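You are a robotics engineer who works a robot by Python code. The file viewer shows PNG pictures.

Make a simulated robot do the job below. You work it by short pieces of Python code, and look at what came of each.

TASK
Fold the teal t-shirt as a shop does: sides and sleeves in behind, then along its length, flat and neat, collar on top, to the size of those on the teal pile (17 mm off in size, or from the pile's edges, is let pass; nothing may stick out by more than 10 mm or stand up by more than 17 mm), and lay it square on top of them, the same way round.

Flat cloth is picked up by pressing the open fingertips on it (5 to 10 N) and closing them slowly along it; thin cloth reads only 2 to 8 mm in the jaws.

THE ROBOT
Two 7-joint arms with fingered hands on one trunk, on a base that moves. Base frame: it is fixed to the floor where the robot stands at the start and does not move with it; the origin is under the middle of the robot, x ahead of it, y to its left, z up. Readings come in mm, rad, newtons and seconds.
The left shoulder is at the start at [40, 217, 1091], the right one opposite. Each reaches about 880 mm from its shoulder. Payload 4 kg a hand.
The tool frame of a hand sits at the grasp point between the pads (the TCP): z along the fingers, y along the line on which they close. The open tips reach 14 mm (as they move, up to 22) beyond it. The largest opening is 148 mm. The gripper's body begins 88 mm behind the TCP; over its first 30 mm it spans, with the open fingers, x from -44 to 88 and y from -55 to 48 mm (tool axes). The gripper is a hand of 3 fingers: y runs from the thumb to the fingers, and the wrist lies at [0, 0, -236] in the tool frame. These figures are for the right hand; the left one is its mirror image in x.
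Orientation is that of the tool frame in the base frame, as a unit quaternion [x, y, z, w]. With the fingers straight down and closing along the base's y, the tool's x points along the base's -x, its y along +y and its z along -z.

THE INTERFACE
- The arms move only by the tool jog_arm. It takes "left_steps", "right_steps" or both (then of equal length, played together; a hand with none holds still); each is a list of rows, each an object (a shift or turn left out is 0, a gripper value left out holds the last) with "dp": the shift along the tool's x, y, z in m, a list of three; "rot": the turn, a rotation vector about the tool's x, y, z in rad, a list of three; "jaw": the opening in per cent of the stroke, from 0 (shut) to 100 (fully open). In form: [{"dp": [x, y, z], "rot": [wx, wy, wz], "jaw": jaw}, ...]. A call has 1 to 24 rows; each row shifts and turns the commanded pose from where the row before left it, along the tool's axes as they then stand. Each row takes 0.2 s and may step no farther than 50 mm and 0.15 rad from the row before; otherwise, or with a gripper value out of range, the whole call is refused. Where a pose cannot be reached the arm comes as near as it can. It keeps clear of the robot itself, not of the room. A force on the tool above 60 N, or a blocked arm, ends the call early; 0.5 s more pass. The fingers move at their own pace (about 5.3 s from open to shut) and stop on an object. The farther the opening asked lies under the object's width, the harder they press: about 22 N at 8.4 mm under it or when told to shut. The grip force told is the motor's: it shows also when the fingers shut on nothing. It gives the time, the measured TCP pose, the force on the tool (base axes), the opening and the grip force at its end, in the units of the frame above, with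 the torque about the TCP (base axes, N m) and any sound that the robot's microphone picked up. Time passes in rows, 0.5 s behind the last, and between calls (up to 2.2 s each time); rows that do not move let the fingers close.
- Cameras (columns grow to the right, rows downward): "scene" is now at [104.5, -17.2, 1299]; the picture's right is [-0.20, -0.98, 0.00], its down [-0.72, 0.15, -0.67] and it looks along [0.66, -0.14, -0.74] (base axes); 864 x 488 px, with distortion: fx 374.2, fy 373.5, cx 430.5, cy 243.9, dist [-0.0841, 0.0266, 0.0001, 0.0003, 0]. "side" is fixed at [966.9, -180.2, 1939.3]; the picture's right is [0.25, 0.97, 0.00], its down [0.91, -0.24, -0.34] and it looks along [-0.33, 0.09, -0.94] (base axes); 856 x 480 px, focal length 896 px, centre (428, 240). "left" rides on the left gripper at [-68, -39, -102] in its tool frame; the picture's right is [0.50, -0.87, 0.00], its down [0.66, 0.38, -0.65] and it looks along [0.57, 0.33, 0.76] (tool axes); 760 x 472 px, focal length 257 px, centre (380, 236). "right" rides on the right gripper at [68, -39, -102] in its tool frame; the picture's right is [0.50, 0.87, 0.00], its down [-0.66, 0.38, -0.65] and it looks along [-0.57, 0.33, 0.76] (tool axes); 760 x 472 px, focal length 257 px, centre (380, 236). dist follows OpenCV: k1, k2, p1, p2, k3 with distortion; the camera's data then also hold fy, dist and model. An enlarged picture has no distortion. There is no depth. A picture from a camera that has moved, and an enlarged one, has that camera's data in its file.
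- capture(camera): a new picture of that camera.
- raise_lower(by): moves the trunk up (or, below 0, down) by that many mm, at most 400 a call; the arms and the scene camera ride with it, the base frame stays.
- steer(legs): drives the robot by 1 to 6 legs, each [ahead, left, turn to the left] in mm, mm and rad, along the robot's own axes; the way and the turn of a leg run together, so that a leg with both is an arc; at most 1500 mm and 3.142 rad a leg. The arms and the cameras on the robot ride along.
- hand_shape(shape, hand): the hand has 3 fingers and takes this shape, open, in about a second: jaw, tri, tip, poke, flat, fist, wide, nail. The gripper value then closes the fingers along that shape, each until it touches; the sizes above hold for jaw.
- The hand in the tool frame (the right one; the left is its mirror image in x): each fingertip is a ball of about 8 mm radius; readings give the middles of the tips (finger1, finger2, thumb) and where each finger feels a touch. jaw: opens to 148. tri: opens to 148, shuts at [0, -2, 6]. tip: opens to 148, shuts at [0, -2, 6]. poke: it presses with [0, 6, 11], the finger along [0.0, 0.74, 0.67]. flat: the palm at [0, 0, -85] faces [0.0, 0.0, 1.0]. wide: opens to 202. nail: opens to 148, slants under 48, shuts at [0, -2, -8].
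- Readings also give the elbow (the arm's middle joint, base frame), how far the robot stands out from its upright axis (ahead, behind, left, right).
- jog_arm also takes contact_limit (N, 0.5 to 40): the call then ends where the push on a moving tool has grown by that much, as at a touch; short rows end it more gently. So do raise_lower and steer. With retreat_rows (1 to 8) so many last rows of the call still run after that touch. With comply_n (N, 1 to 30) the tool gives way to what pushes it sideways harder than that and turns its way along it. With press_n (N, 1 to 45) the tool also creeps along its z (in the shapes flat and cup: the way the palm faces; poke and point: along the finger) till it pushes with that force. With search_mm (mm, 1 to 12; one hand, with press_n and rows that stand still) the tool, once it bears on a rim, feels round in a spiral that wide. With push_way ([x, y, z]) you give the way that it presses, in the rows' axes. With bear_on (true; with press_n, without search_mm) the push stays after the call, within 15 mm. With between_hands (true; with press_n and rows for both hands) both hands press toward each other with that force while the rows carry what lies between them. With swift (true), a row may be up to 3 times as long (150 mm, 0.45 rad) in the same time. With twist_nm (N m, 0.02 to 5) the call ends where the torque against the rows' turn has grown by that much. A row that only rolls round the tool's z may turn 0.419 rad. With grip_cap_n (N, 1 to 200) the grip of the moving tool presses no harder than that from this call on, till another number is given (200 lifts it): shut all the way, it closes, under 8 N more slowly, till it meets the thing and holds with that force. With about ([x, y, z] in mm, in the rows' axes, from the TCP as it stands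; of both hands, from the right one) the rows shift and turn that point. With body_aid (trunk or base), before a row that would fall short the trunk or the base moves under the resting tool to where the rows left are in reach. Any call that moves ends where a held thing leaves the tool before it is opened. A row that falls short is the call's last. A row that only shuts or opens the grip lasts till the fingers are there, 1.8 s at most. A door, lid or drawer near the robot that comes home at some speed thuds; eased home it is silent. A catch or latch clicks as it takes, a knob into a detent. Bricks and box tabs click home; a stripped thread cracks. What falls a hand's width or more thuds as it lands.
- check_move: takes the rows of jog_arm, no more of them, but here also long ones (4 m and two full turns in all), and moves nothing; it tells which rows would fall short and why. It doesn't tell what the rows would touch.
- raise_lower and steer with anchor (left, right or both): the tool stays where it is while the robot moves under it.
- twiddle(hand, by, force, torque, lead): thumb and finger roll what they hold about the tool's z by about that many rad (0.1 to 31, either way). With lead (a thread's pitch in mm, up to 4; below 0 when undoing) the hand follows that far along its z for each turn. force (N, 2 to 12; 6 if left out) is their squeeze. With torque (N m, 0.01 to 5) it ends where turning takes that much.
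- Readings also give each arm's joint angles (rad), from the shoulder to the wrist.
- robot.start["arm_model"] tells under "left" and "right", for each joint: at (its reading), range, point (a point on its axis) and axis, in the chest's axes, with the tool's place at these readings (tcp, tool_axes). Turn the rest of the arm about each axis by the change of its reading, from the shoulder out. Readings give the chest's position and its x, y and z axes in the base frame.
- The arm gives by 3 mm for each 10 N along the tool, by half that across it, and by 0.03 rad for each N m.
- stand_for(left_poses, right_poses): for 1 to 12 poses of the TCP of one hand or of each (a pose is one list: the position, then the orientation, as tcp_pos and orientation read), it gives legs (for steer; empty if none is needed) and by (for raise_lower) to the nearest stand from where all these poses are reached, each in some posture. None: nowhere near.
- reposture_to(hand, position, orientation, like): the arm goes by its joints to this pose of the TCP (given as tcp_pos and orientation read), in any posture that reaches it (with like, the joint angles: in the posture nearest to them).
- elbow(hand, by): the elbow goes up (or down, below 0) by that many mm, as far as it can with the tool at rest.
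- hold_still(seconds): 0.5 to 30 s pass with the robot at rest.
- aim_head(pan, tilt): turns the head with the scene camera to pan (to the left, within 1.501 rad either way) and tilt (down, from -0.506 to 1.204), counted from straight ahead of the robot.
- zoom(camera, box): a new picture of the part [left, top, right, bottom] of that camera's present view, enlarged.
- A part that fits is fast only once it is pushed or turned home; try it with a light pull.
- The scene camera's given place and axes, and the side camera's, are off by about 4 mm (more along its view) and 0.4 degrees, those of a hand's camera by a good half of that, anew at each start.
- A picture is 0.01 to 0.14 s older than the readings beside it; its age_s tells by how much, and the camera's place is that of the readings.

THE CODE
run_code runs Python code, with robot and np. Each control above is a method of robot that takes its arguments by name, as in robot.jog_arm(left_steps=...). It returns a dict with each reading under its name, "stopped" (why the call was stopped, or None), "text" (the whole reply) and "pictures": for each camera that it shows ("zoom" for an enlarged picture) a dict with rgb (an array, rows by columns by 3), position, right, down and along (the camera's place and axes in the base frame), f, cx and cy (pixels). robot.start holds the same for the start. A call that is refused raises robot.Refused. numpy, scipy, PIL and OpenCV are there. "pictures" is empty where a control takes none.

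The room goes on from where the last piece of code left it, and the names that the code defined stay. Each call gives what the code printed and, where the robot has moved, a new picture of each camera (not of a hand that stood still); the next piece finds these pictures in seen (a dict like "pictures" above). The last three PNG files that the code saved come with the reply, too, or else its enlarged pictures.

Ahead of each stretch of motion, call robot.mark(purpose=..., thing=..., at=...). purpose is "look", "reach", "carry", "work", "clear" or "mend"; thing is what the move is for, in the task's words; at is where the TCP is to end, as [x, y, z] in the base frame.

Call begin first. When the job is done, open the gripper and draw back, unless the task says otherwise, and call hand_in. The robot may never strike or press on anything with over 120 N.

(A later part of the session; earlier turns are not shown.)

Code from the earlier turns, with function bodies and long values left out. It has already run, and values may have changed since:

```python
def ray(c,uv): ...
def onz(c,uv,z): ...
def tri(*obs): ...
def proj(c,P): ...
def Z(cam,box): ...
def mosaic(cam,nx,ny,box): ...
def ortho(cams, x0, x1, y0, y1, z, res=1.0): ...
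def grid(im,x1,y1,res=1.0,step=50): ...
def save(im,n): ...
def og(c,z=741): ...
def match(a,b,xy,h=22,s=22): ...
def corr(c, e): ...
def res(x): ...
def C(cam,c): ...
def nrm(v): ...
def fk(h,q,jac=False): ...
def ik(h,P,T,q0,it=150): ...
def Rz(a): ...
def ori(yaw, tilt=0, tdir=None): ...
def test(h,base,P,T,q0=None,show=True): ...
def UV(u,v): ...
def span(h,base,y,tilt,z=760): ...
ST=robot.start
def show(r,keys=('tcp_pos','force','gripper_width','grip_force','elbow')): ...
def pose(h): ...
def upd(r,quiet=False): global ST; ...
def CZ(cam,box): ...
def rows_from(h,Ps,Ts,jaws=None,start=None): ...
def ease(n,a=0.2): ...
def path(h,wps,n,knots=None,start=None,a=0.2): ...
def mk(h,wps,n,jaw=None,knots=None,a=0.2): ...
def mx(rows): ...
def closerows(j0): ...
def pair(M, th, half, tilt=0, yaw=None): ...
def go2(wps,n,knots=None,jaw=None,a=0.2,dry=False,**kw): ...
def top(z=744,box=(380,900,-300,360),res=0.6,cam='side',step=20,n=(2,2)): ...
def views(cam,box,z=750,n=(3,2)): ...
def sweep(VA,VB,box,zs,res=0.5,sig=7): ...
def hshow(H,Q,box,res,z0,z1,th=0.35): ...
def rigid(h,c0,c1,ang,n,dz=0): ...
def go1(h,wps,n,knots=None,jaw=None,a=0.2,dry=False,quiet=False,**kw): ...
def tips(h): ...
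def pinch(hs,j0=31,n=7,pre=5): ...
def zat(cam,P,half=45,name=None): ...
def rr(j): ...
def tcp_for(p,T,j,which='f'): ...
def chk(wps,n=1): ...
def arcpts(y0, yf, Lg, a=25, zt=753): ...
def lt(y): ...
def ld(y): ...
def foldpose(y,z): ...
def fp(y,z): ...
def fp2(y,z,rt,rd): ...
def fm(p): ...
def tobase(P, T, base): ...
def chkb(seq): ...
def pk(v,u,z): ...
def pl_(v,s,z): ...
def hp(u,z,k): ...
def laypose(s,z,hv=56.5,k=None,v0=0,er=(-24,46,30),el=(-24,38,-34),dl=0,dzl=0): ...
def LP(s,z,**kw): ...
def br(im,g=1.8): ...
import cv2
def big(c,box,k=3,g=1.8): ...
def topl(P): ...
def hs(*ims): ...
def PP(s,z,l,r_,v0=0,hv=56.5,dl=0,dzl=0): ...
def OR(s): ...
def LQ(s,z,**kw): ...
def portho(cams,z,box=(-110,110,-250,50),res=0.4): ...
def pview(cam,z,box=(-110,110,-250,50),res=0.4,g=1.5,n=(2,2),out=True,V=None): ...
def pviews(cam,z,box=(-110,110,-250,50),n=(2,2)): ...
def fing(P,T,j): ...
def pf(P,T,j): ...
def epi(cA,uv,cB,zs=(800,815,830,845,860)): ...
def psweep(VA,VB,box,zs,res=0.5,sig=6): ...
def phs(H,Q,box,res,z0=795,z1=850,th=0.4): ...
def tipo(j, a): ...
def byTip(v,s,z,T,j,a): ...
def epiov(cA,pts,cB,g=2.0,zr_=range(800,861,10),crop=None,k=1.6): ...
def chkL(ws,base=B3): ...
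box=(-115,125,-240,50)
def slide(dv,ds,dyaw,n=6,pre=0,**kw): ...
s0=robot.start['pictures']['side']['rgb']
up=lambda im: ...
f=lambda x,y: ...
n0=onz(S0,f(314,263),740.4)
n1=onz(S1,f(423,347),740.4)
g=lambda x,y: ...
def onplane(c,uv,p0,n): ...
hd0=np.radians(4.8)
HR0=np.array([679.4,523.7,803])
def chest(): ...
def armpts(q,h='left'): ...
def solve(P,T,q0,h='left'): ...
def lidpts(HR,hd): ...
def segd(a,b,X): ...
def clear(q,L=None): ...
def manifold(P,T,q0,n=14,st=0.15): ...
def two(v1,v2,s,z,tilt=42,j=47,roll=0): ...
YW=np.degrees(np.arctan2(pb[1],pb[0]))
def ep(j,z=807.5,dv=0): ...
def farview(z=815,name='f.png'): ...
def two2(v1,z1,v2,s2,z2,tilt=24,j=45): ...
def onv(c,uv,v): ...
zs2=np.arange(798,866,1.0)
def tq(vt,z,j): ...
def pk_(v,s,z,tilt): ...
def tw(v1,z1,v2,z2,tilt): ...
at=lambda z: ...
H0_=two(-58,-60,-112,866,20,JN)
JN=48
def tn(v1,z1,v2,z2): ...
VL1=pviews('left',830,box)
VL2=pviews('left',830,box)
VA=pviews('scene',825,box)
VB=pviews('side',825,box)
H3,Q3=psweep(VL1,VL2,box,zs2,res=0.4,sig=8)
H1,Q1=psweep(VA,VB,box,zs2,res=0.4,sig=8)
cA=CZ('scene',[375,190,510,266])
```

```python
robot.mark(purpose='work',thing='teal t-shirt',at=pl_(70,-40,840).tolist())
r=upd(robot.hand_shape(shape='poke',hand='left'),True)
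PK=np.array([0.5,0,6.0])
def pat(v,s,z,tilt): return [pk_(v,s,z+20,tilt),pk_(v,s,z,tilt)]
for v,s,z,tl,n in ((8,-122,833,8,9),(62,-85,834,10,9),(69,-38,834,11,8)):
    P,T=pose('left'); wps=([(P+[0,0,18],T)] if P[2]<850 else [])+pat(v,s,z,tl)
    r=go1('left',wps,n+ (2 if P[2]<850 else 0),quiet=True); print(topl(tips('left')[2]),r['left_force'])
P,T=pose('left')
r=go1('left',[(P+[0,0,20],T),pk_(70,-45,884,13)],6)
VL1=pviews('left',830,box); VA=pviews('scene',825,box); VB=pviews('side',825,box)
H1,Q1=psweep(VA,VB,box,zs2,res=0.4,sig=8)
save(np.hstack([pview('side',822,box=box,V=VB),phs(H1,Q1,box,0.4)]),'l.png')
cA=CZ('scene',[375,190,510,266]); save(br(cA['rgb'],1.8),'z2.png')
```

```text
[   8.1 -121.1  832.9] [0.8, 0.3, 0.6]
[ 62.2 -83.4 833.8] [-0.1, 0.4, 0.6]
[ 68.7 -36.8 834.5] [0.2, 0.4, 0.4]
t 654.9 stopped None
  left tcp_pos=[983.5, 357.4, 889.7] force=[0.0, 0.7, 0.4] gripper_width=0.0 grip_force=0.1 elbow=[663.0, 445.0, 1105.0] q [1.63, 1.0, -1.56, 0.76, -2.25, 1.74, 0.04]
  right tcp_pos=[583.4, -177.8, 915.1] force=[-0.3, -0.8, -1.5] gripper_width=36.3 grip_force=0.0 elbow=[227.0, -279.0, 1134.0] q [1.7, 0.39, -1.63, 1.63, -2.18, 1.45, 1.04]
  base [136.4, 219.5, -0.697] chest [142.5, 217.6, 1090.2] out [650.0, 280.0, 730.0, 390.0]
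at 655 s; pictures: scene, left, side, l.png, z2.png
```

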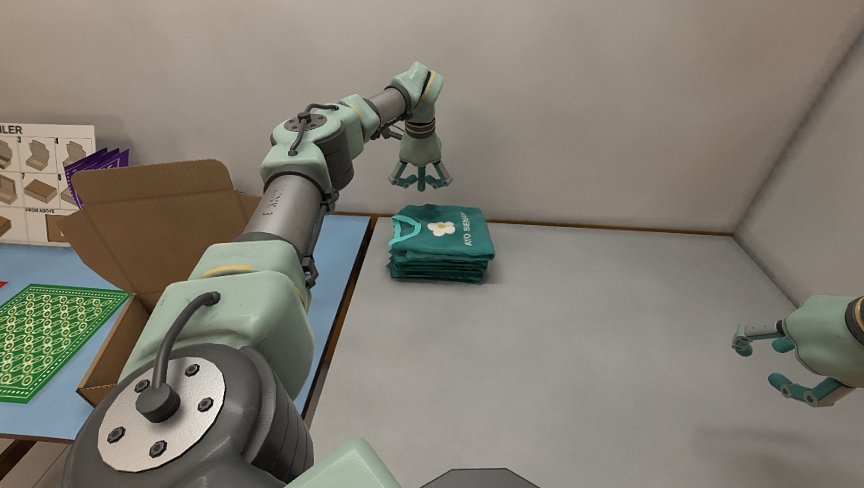

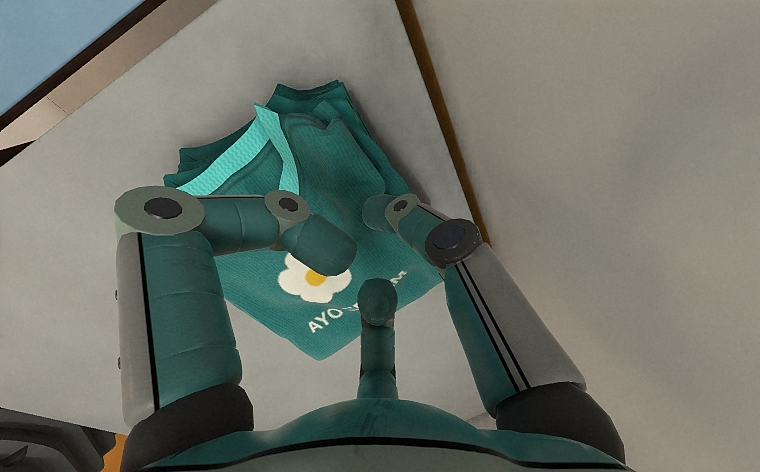

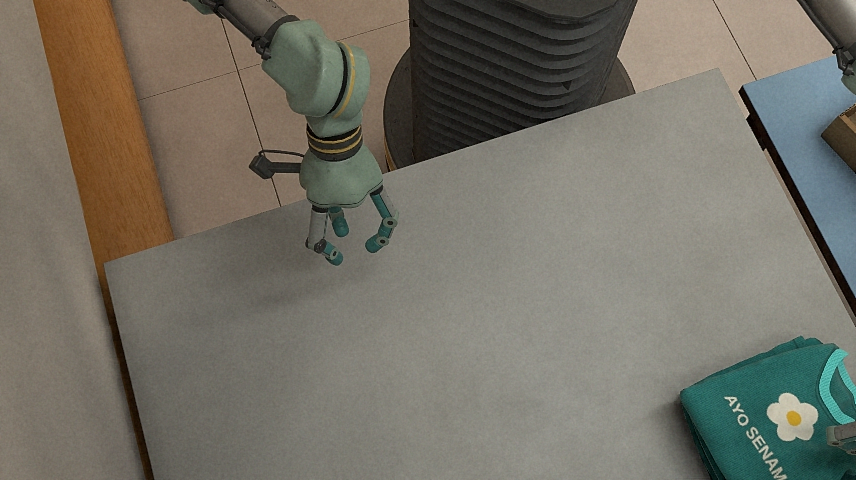

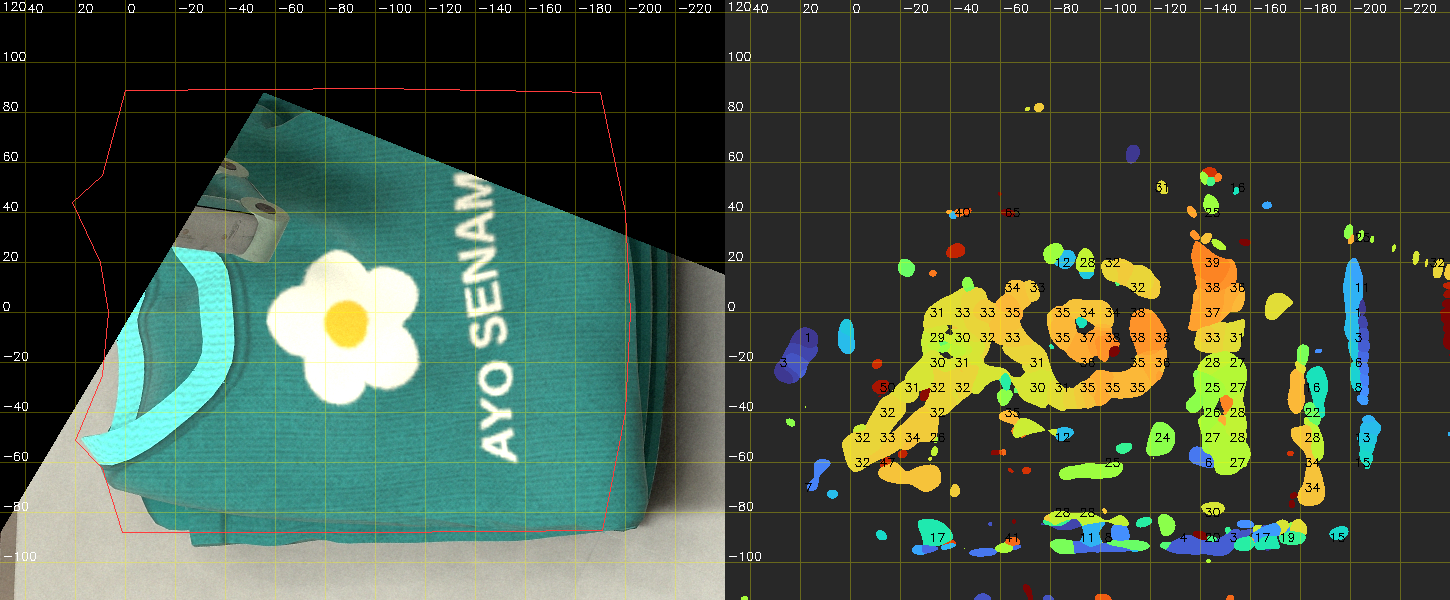

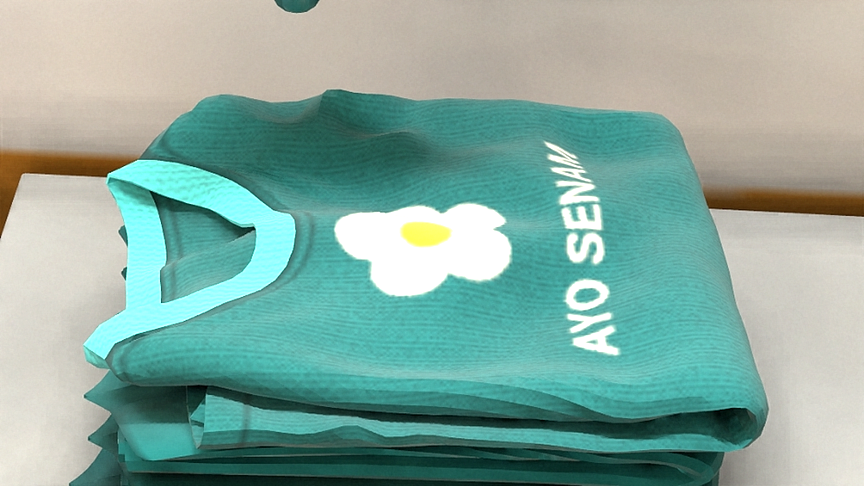

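```python
def pk2(v,s,z,tilt): T=ori(YW,tilt,YW+14); return pl_(v,s,z)-T@PK,T
SN=-133
robot.mark(purpose='work',thing='teal t-shirt',at=pk2(88,SN,816,17)[0].tolist())
r=go1('left',[pk2(100,SN+18,858,22),pk2(111,SN,826,25),pk2(108,SN,813,24.5),pk2(98,SN,813.5,21),pk2(88,SN,816,18)],18)
if r is not None:
    print([topl(t) for t in tips('left')])
    V=farview(815)
    cA=CZ('scene',[375,190,510,266]); save(br(cA['rgb'],1.8),'z2.png')
```

```text
t 659.8 stopped None
  left tcp_pos=[1013.4, 270.8, 821.2] force=[0.4, 0.2, -0.1] gripper_width=0.0 grip_force=0.0 elbow=[668.0, 310.0, 1067.0] q [1.46, 0.63, -1.36, 0.28, -2.4, 1.53, 0.04]
  right tcp_pos=[583.4, -177.7, 915.1] force=[-0.1, -0.1, -1.4] gripper_width=36.3 grip_force=0.0 elbow=[227.0, -279.0, 1135.0] q [1.7, 0.39, -1.63, 1.64, -2.18, 1.45, 1.05]
  base [136.4, 219.5, -0.697] chest [142.6, 217.0, 1092.9] out [680.0, 280.0, 670.0, 390.0]
[array([  67.8, -118.4,  851.3]), array([  68. , -153.2,  847.7]), array([  89.1, -132.7,  815.5])]
camera [ 94.3 -75.8 933.6]
at 660 s; pictures: scene, left, side, f.png, z2.png
```

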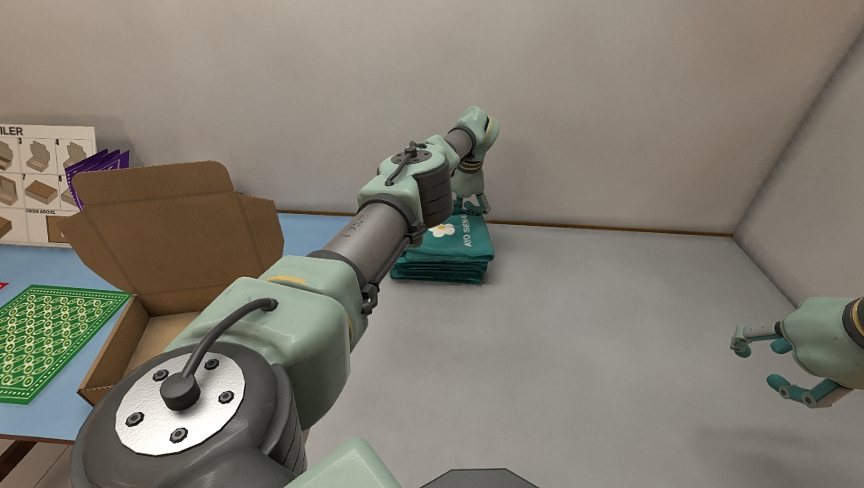

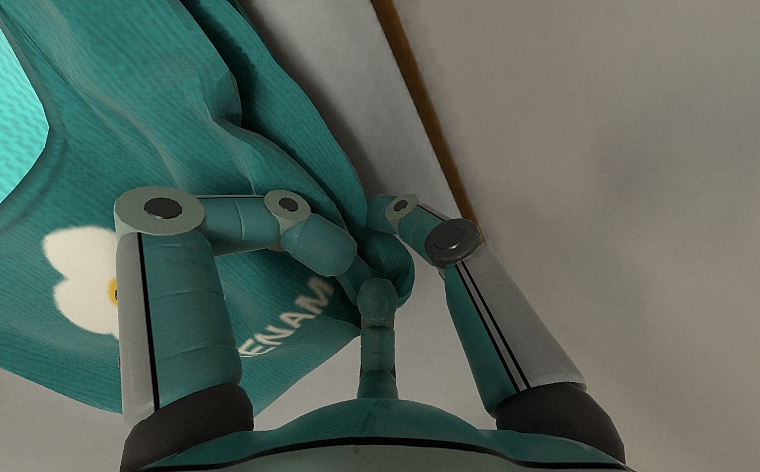

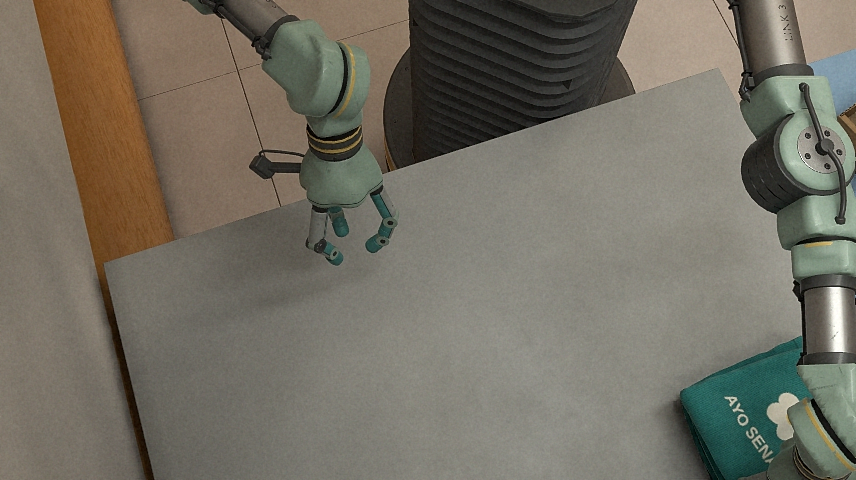

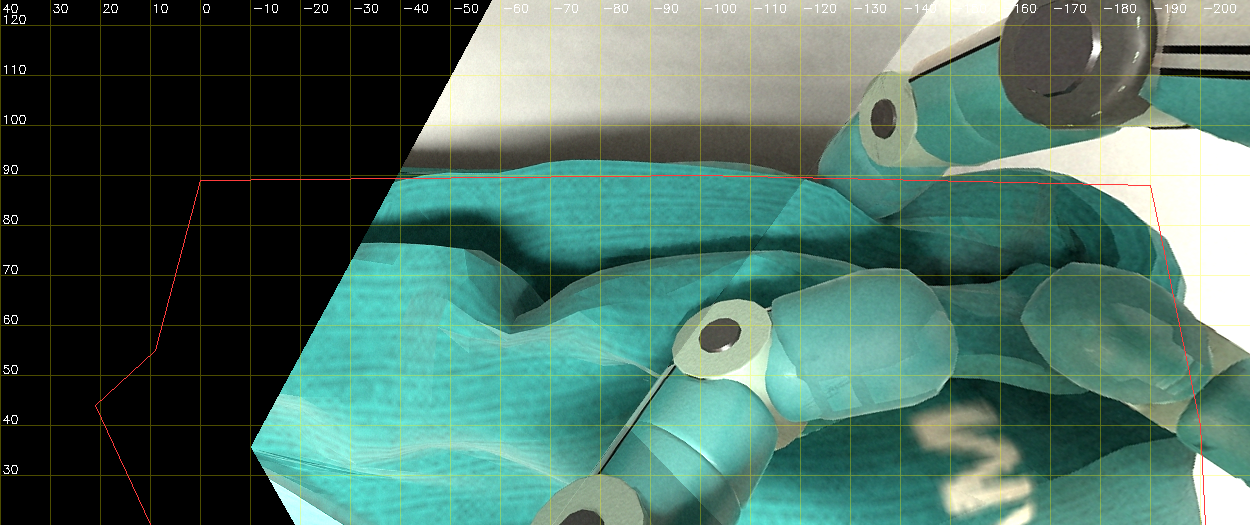

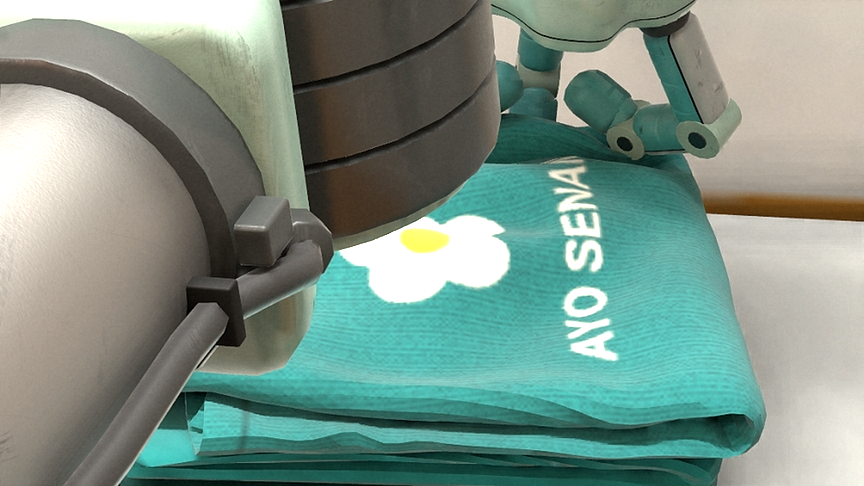

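```python
robot.mark(purpose='clear',thing='teal t-shirt',at=pl_(45,-45,900).tolist())
r=go1('left',[pk2(98,SN,814,21),pk2(110,SN,814,25),pk2(113,SN,826,26),pk2(102,SN+18,862,22),(pl_(55,-50,898),ori(YW,12,YW))],20,quiet=True)
if r is not None:
    r=upd(robot.hand_shape(shape='jaw',hand='left')); print(tips('left'))
    V=farview(818)
    cA=CZ('scene',[375,190,510,266]); save(br(cA['rgb'],1.8),'z2.png')
    VL1=pviews('left',830,box); VA=pviews('scene',825,box); VB=pviews('side',825,box)
    H1,Q1=psweep(VA,VB,box,zs2,res=0.4,sig=8)
    save(np.hstack([pview('side',822,box=box,V=VB),phs(H1,Q1,box,0.4)]),'l.png')
```

```text
t 665.8 stopped None
  left tcp_pos=[970.2, 350.5, 897.9] force=[0.2, 0.0, 0.4] gripper_width=141.1 grip_force=0.0 elbow=[660.0, 456.0, 1105.0] q [1.64, 1.03, -1.52, 0.86, -2.32, 1.81, 0.07]
  right tcp_pos=[583.4, -177.6, 915.1] force=[0.2, -0.9, -1.0] gripper_width=36.3 grip_force=0.0 elbow=[227.0, -279.0, 1133.0] q [1.7, 0.39, -1.63, 1.63, -2.18, 1.45, 1.04]
  base [136.4, 219.5, -0.697] chest [142.5, 217.7, 1089.5] out [650.0, 280.0, 720.0, 390.0]
[[924.7, 413.5, 883.6], [941.2, 278.4, 883.3], [1048.5, 360.3, 907.9]]
camera [  71.3   16.6 1004.7]
at 666 s; pictures: scene, left, side, f.png, z2.png, l.png
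```

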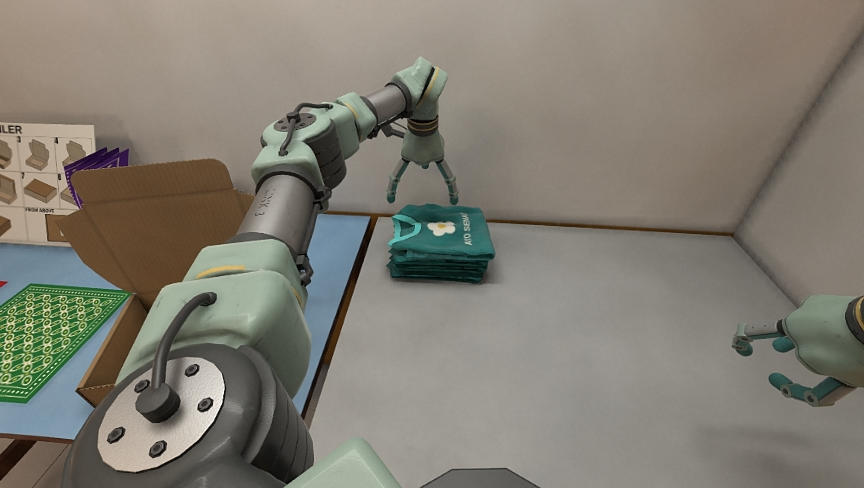

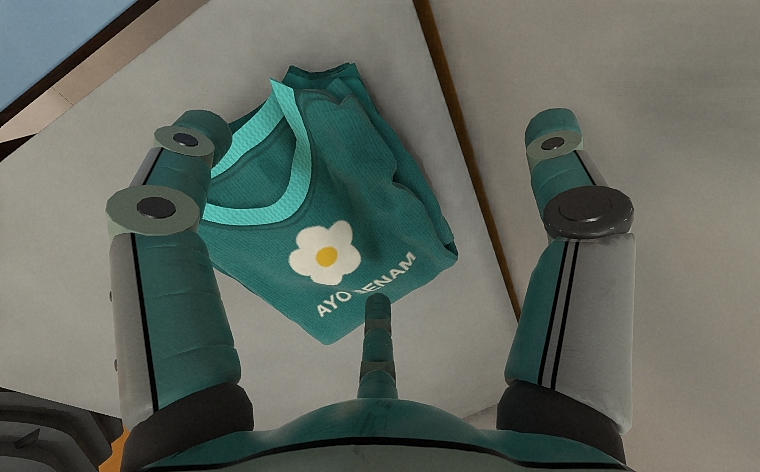

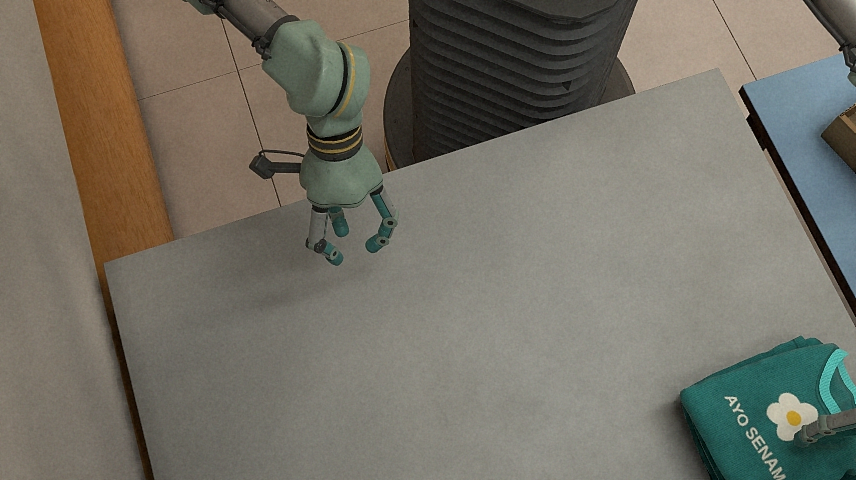

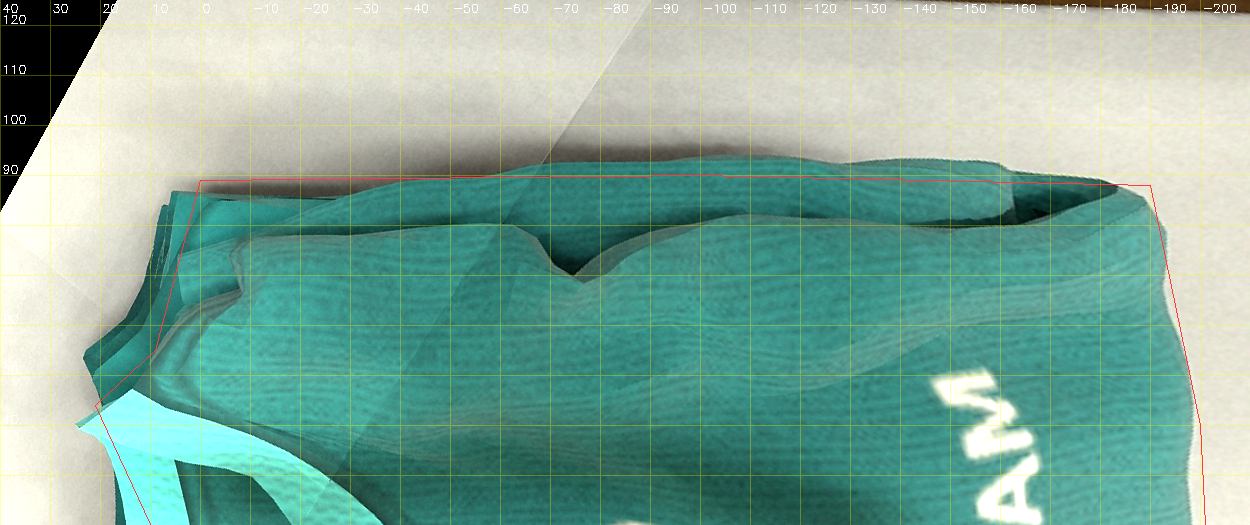

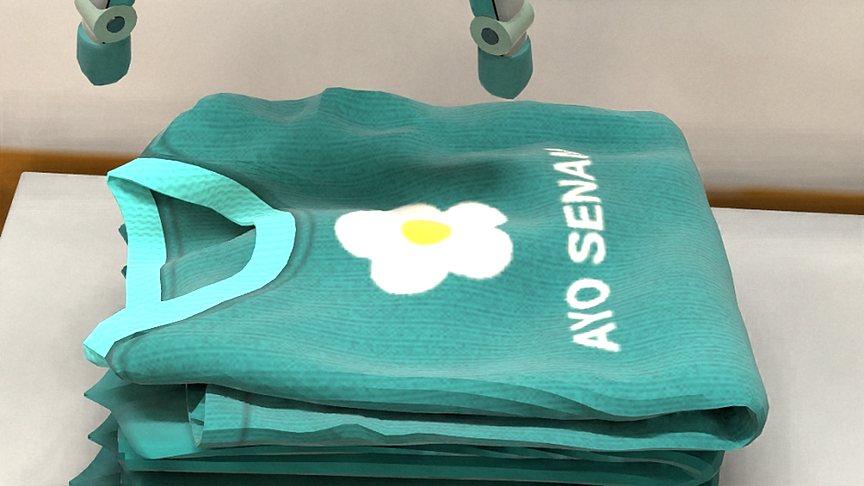

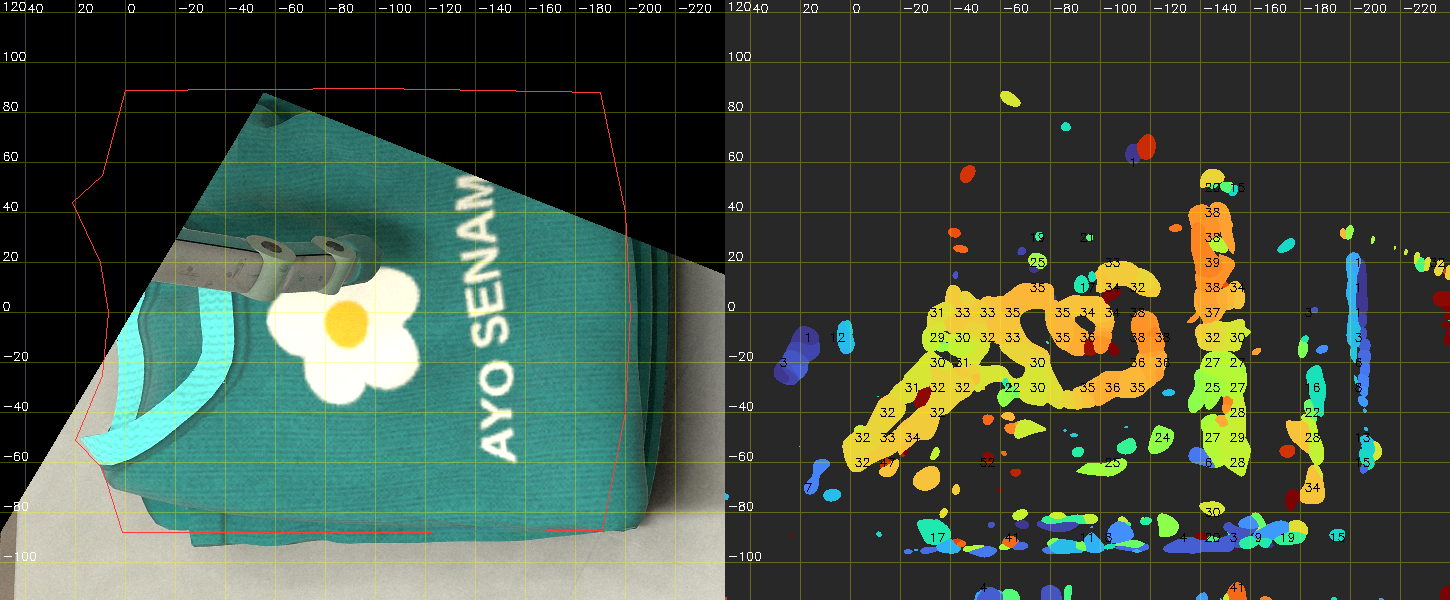

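```python
S1=C('side',robot.capture(camera='side')['pictures']['side'])
zb=CZ('side',[796,100,856,190]); save(br(zb['rgb'],1.4),'zb.png')
def boxpt(n,hd_,a,b,z): return np.array([n[0]+a*np.cos(hd_)-b*np.sin(hd_),n[1]+a*np.sin(hd_)+b*np.cos(hd_),z])
hd1=np.radians(20.0); GA=70
G1=boxpt(n1,hd1,GA,5.5,790); G0=boxpt(n0,hd0,GA,5.5,790); print(G1,G0)
LID0=lidpts(HR0,hd0)
for yaw in (110,50):
    wps=[(pl_(-10,-50,905),ori(YW+5,8,YW)),(np.array([720,400,925.]),ori((yaw+7)/2)),(G1+[0,-25,95],ori(yaw)),(G1+[0,0,50],ori(yaw)),(G1,ori(yaw))]
    pp,tt=path('left',wps,40,None,a=0.2); q=np.array(ST['left_joint angles']); out=[]
    for p,t in zip(pp,tt):
        q,e,_=solve(p,t,q); out.append((round(clear(q)),round(e)))
    print(yaw,np.round(q,2).tolist(),armpts(q)[2][3].round(),min(o[0] for o in out),max(o[1] for o in out))
    q,e,_=solve(G0,ori(yaw-15.2),q); print('  end',np.round(q,2).tolist(),round(e,1),armpts(q)[2][3].round(),round(clear(q,LID0)))
    W=wps+[(G0,ori(yaw-15.2))]
    print(robot.check_move(left_steps=rows_from('left',[w[0] for w in W],[w[1] for w in W]))['text'][:250])
```

```text
[596.6 570.1 790. ] [544.6 517.9 790. ]
110 [1.88, 2.23, -1.89, 2.17, -2.42, 1.97, 1.94] [ 360.  719. 1020.] 134 0
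  end [1.85, 2.24, -1.94, 2.44, -2.44, 1.96, 1.93] 0.0 [ 352.  720. 1022.] 140
every row is in reach
left fingertips at the last pose, as now bent (base frame): [[477.0, 472.0, 786.0], [618.0, 484.0, 785.0], [538.0, 601.0, 784.0]]
50 [1.86, 2.22, -1.89, 2.17, -2.4, 1.95, 0.9] [ 360.  719. 1023.] 134 0
  end [1.83, 2.24, -1.93, 2.44, -2.43, 1.94, 0.89] 0.0 [ 352.  721. 1026.] 140
every row is in reach
left fingertips at the last pose, as now bent (base frame): [[471.0, 554.0, 786.0], [551.0, 438.0, 786.0], [612.0, 566.0, 784.0]]
at 666 s; pictures: scene, side, zb.png
```

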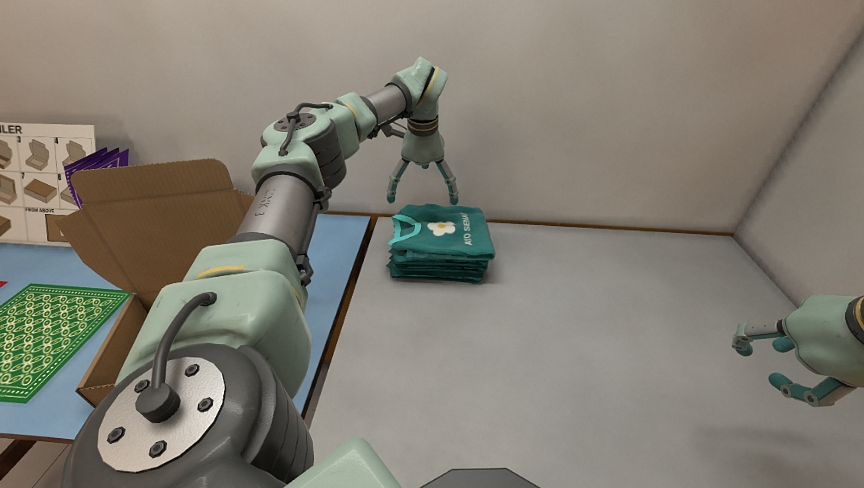

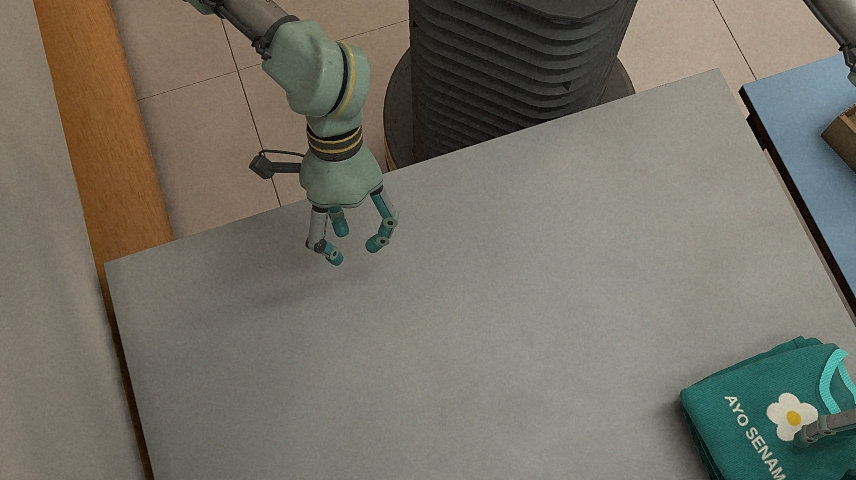

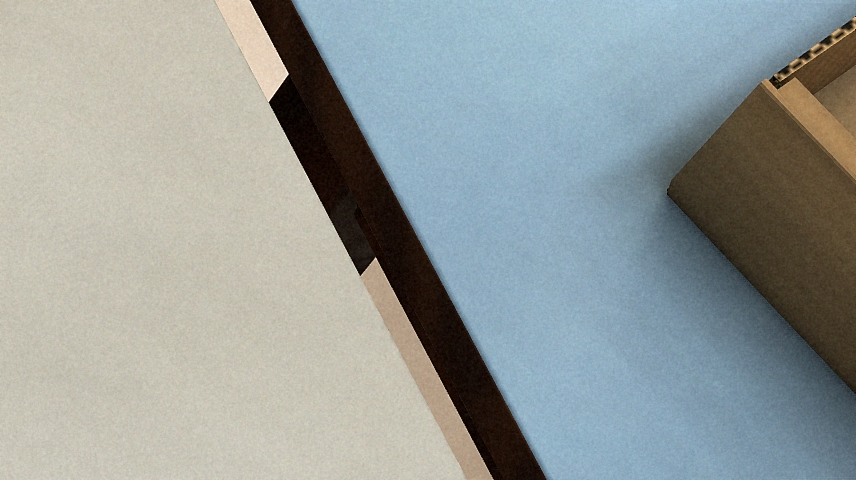

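```python
print([onz(zb,uv,740.4).round(1).tolist() for uv in ((668,193),(855,394))],[onz(zb,uv,803).round(1).tolist() for uv in ((763,82),(855,182),(795,82),(855,143))])
robot.mark(purpose='mend',thing='cardboard box',at=G1.tolist())
r=go1('left',[(pl_(5,-45,905),ori(YW+4,10,YW))],4,a=0.25,jaw=[96,92,88,85],quiet=True)
VL2=pviews('left',830,box)
H3,Q3=psweep(VL1,VL2,box,zs2,res=0.4,sig=8)
save(np.hstack([phs(H3,Q3,box,0.4,th=0.45),pview('left',828,box=box,V=VL2)]),'h.png')
r=go1('left',[(np.array([720,400,925.]),ori(58)),(G1+[0,-20,90],ori(110)),(G1+[0,0,60],ori(110))],24,jaw=list(np.linspace(81.5,35,14))+[35]*10)
if r is not None:
    cL=C('left',robot.capture(camera='left')['pictures']['left']); im=br(cL['rgb'],1.4).copy()
    for b in (0,12):
        uv=proj(cL,[boxpt(n1,hd1,a,b,803) for a in range(0,206,20)])
        for u in uv: cv2.circle(im,(int(u[0]),int(u[1])),2,(255,0,0),-1)
    save(im,'z1.png')
```

```text
[[534.1, 540.6, 740.4], [604.2, 566.1, 740.4]] [[532.4, 540.7, 803.0], [566.2, 552.4, 803.0], [534.6, 549.0, 803.0], [555.5, 557.1, 803.0]]
t 673.6 stopped None
  left tcp_pos=[598.0, 569.8, 850.4] force=[0.2, 0.0, 1.0] gripper_width=50.8 grip_force=0.0 elbow=[362.0, 721.0, 1062.0] q [1.72, 2.2, -1.64, 2.19, -2.31, 2.05, 1.91]
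  right tcp_pos=[583.3, -177.5, 915.0] force=[0.1, -0.4, -1.2] gripper_width=36.3 grip_force=0.1 elbow=[228.0, -278.0, 1133.0] q [1.69, 0.38, -1.63, 1.62, -2.18, 1.45, 1.04]
  base [136.4, 219.5, -0.697] chest [140.7, 219.1, 1092.6] out [650.0, 280.0, 620.0, 390.0]
at 674 s; pictures: scene, left, side, h.png, z1.png
```

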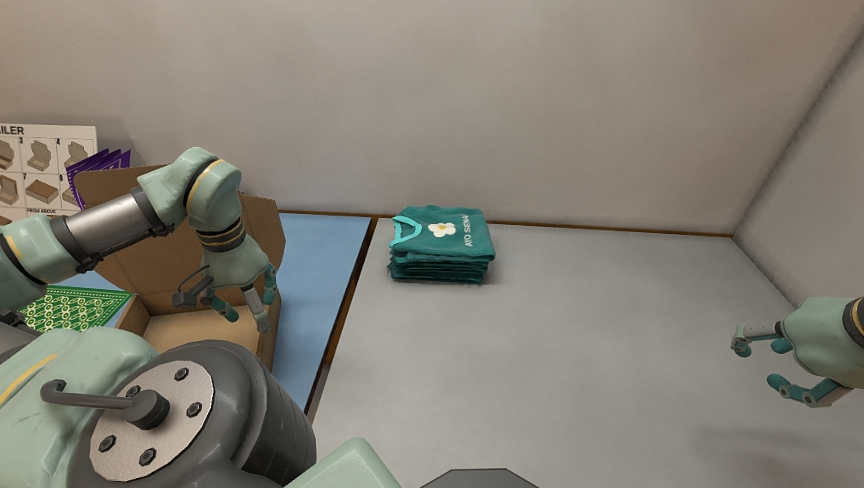

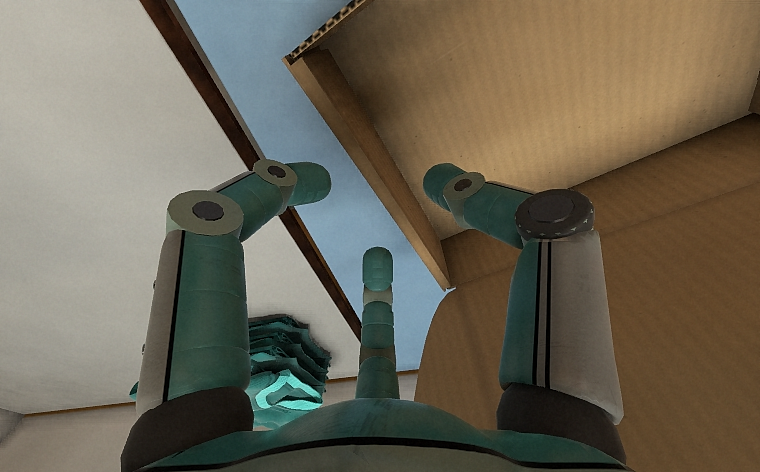

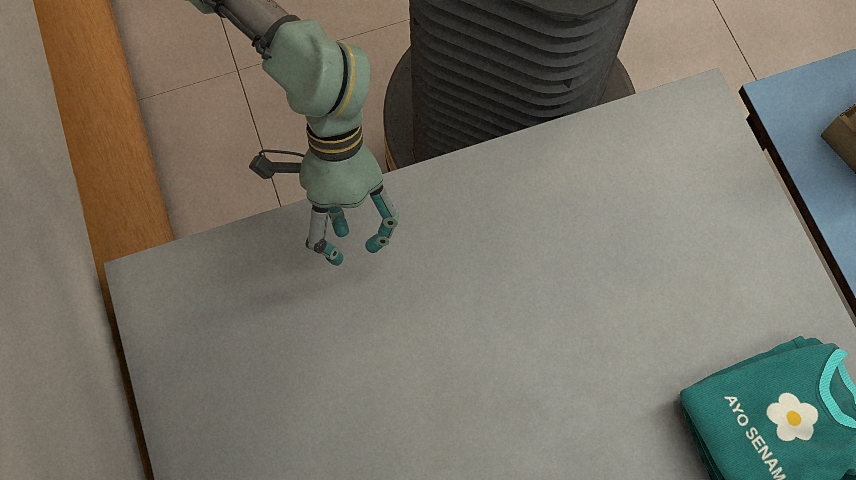

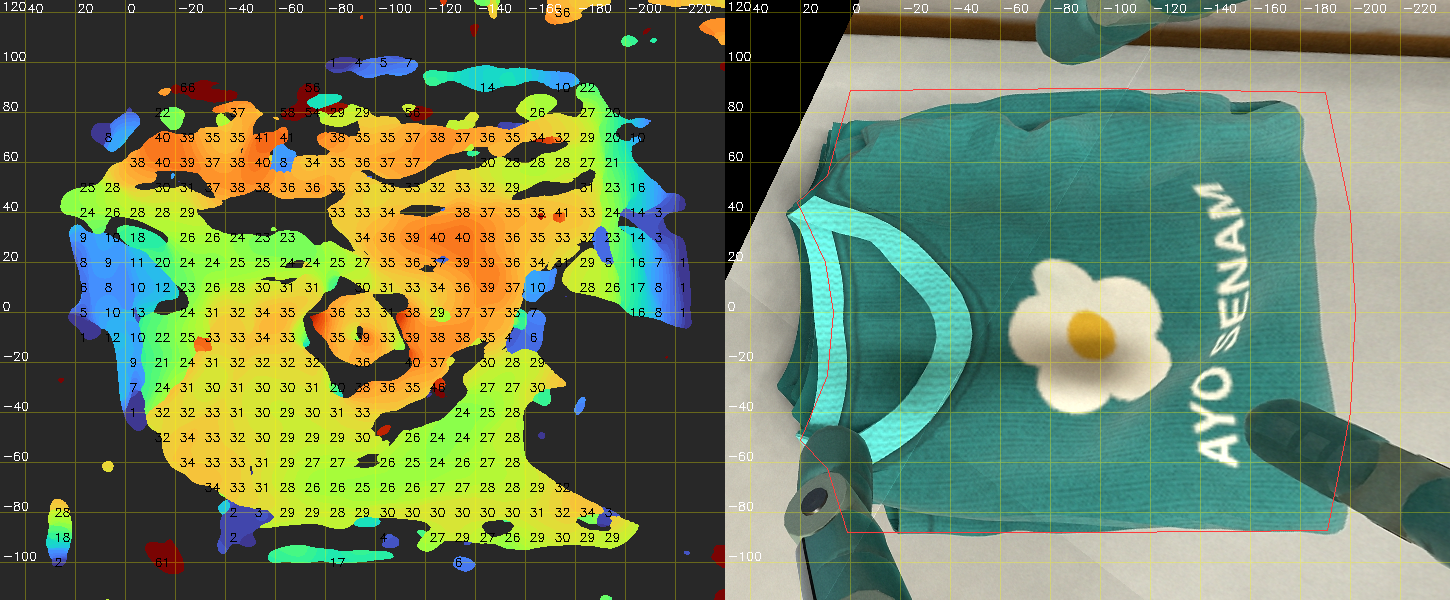

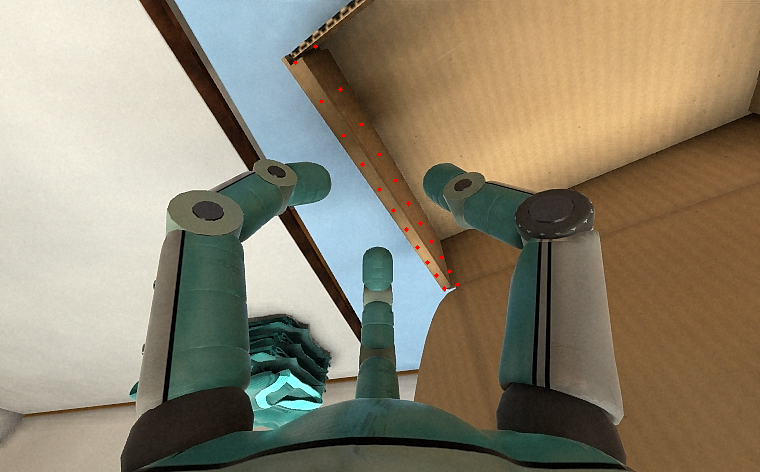

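```python
G1=boxpt(n1,hd1,GA,-1.5,790); G0=boxpt(n0,hd0,GA,-1.5,790)
robot.mark(purpose='mend',thing='cardboard box',at=G0.tolist())
r=go1('left',[(G1+[0,0,30],ori(110)),(G1,ori(110))],7,jaw=[33,31,30,30,30,30,30],quiet=True)
print(r['stopped'],r['left_force'],r['left_tcp_pos'])
js=[26.5,23,19.5,16,12.5,9,0,0]
r=upd(robot.jog_arm(left_steps=[{'jaw':j} for j in js],grip_cap_n=14),True)
print(r['left_gripper_width'],r['left_grip_force'],r['left_force'],r.get('left_touch'))
if r['left_gripper_width']>17.5 or r.get('left_touch'):
    r=go1('left',[(G0,ori(110-15.2))],13)
zb=CZ('side',[736,60,856,240]); save(br(zb['rgb'],1.4),'zb.png')
```

```text
None [0.6, 0.7, 1.2] [598.7, 562.8, 790.6]
19.5 14.2 [0.5, 0.5, 1.1] [[-4.8, 0.5, 2.0], [4.7, 0.5, 2.3], [0.3, -9.8, 4.0]]
t 681.5 stopped None
  left tcp_pos=[545.4, 511.2, 790.0] force=[1.6, 1.9, 2.9] gripper_width=18.0 grip_force=14.1 elbow=[355.0, 720.0, 1039.0] q [1.8, 2.22, -1.94, 2.44, -2.4, 1.88, 2.0]
  right tcp_pos=[583.3, -177.5, 915.1] force=[0.1, -0.6, -1.2] gripper_width=36.3 grip_force=0.1 elbow=[228.0, -278.0, 1133.0] q [1.69, 0.38, -1.63, 1.62, -2.18, 1.45, 1.04]
  base [136.4, 219.5, -0.697] chest [140.5, 219.0, 1092.7] out [650.0, 280.0, 600.0, 390.0]
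at 682 s; pictures: scene, left, side, zb.png
```

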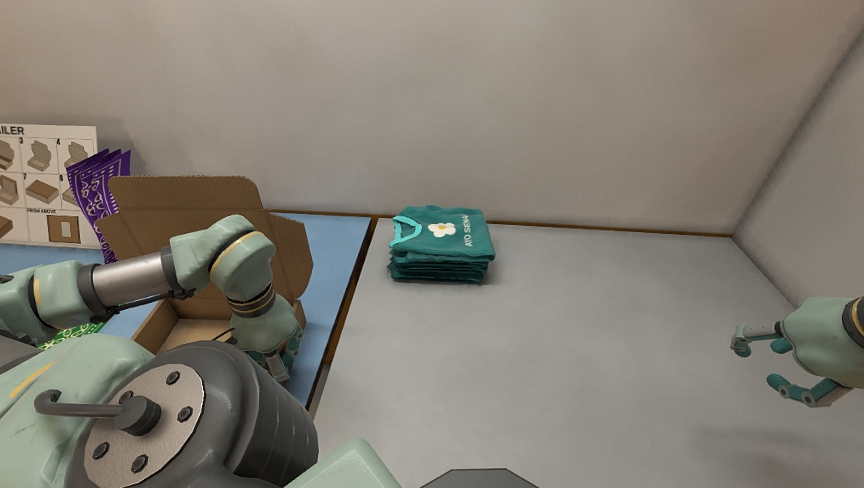

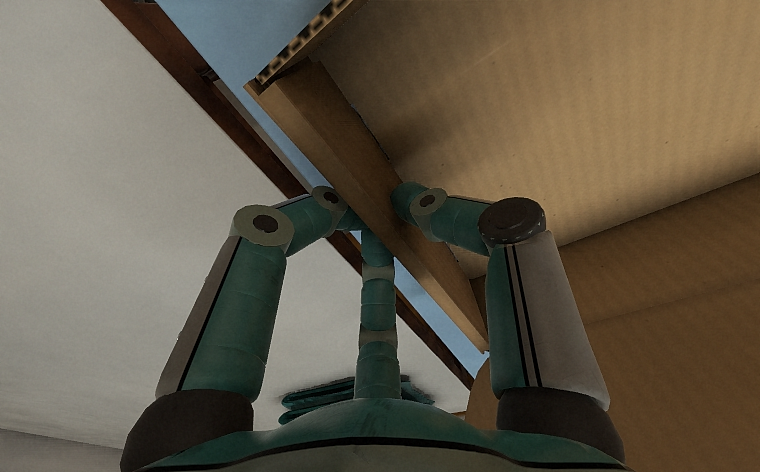

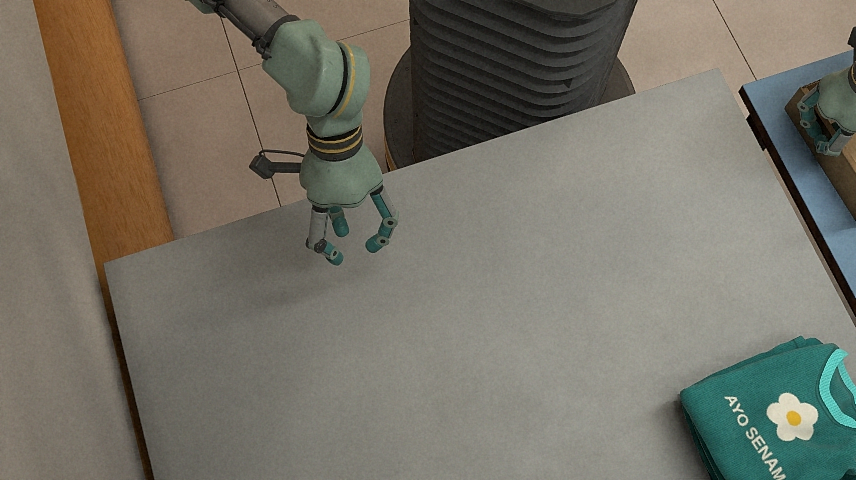

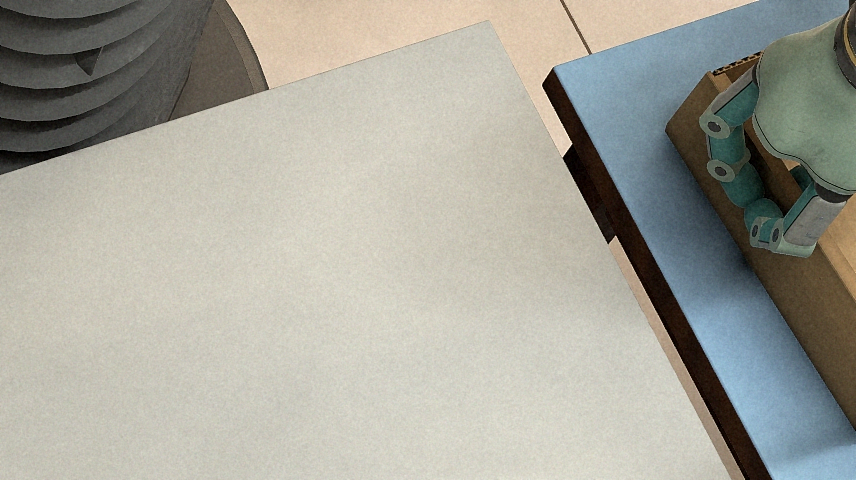

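```python
a_=onz(zb,(667,131),740.4); b_=onz(zb,(855,432),740.4); h_=np.arctan2(*(b_-a_)[1::-1])
print(a_,b_,np.degrees(h_),'corner off',a_-n0,'centre off',boxpt(a_,h_,102,136,0)-boxpt(n0,hd0,102,136,0))
```

```text
[478.4 506.5 740.4] [674.2 534.7 740.4] 8.194808177510152 corner off [ 3.1 -0.   0. ] centre off [-5.6  5.1  0. ]
at 682 s; pictures: none, as the robot has not moved
```

```python
P,T=pose('left'); T2=Rz(-4.0)@T; P2=P+[-2.5,-3.5,0]
r=go1('left',[(P2,T2)],3,quiet=True)
Pend=np.array([520,400,950.])
robot.mark(purpose='clear',thing='cardboard box',at=Pend.tolist())
r=upd(robot.jog_arm(left_steps=[{'jaw':j} for j in (12,16,20,24,28,32,35)],grip_cap_n=200),True)
print(r['left_gripper_width'],r.get('left_touch'))
r=go1('left',[(P2+[0,0,45],T2),(P2+[-8,-20,100],T2),(Pend,ori(70))],16,jaw=[35,35,35,35]+list(np.linspace(39,80,12)))
S1=C('side',robot.capture(camera='side')['pictures']['side'])
up=lambda im:cv2.resize(br(im[20:260,680:856],1.4),None,fx=3,fy=3,interpolation=cv2.INTER_CUBIC)
save(np.hstack([up(s0),up(S1['rgb'])]),'s.png')
cA=CZ('scene',[372,192,512,292]); save(br(cA['rgb'],1.7),'z2.png')
cL=zat('left',pl_(0,-90,810),130); save(br(cL['rgb'],1.7),'z1.png')
```

```text
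53.3 None
(np.float64(16.6), np.float64(0.053)) left hand would fall short: row 8, 9, 10, 11, 12, 13, 14, 16 (row 8: joint 4 at its end (1 is at the shoulder); short by 15.0 mm and 0.0 rad; the last pose is in reach with the trunk moved by -100.0 mm; with body_aid the robot looks for a place from which the rows are in reach)
left fingertips at the last pose, as now bent (base frame): [[487.0, 394.0, 943.0], [541.0, 374.0, 943.0], [532.0, 432.0, 944.0]]
at 685 s; pictures: scene, left, side, s.png, z2.png, z1.png
```

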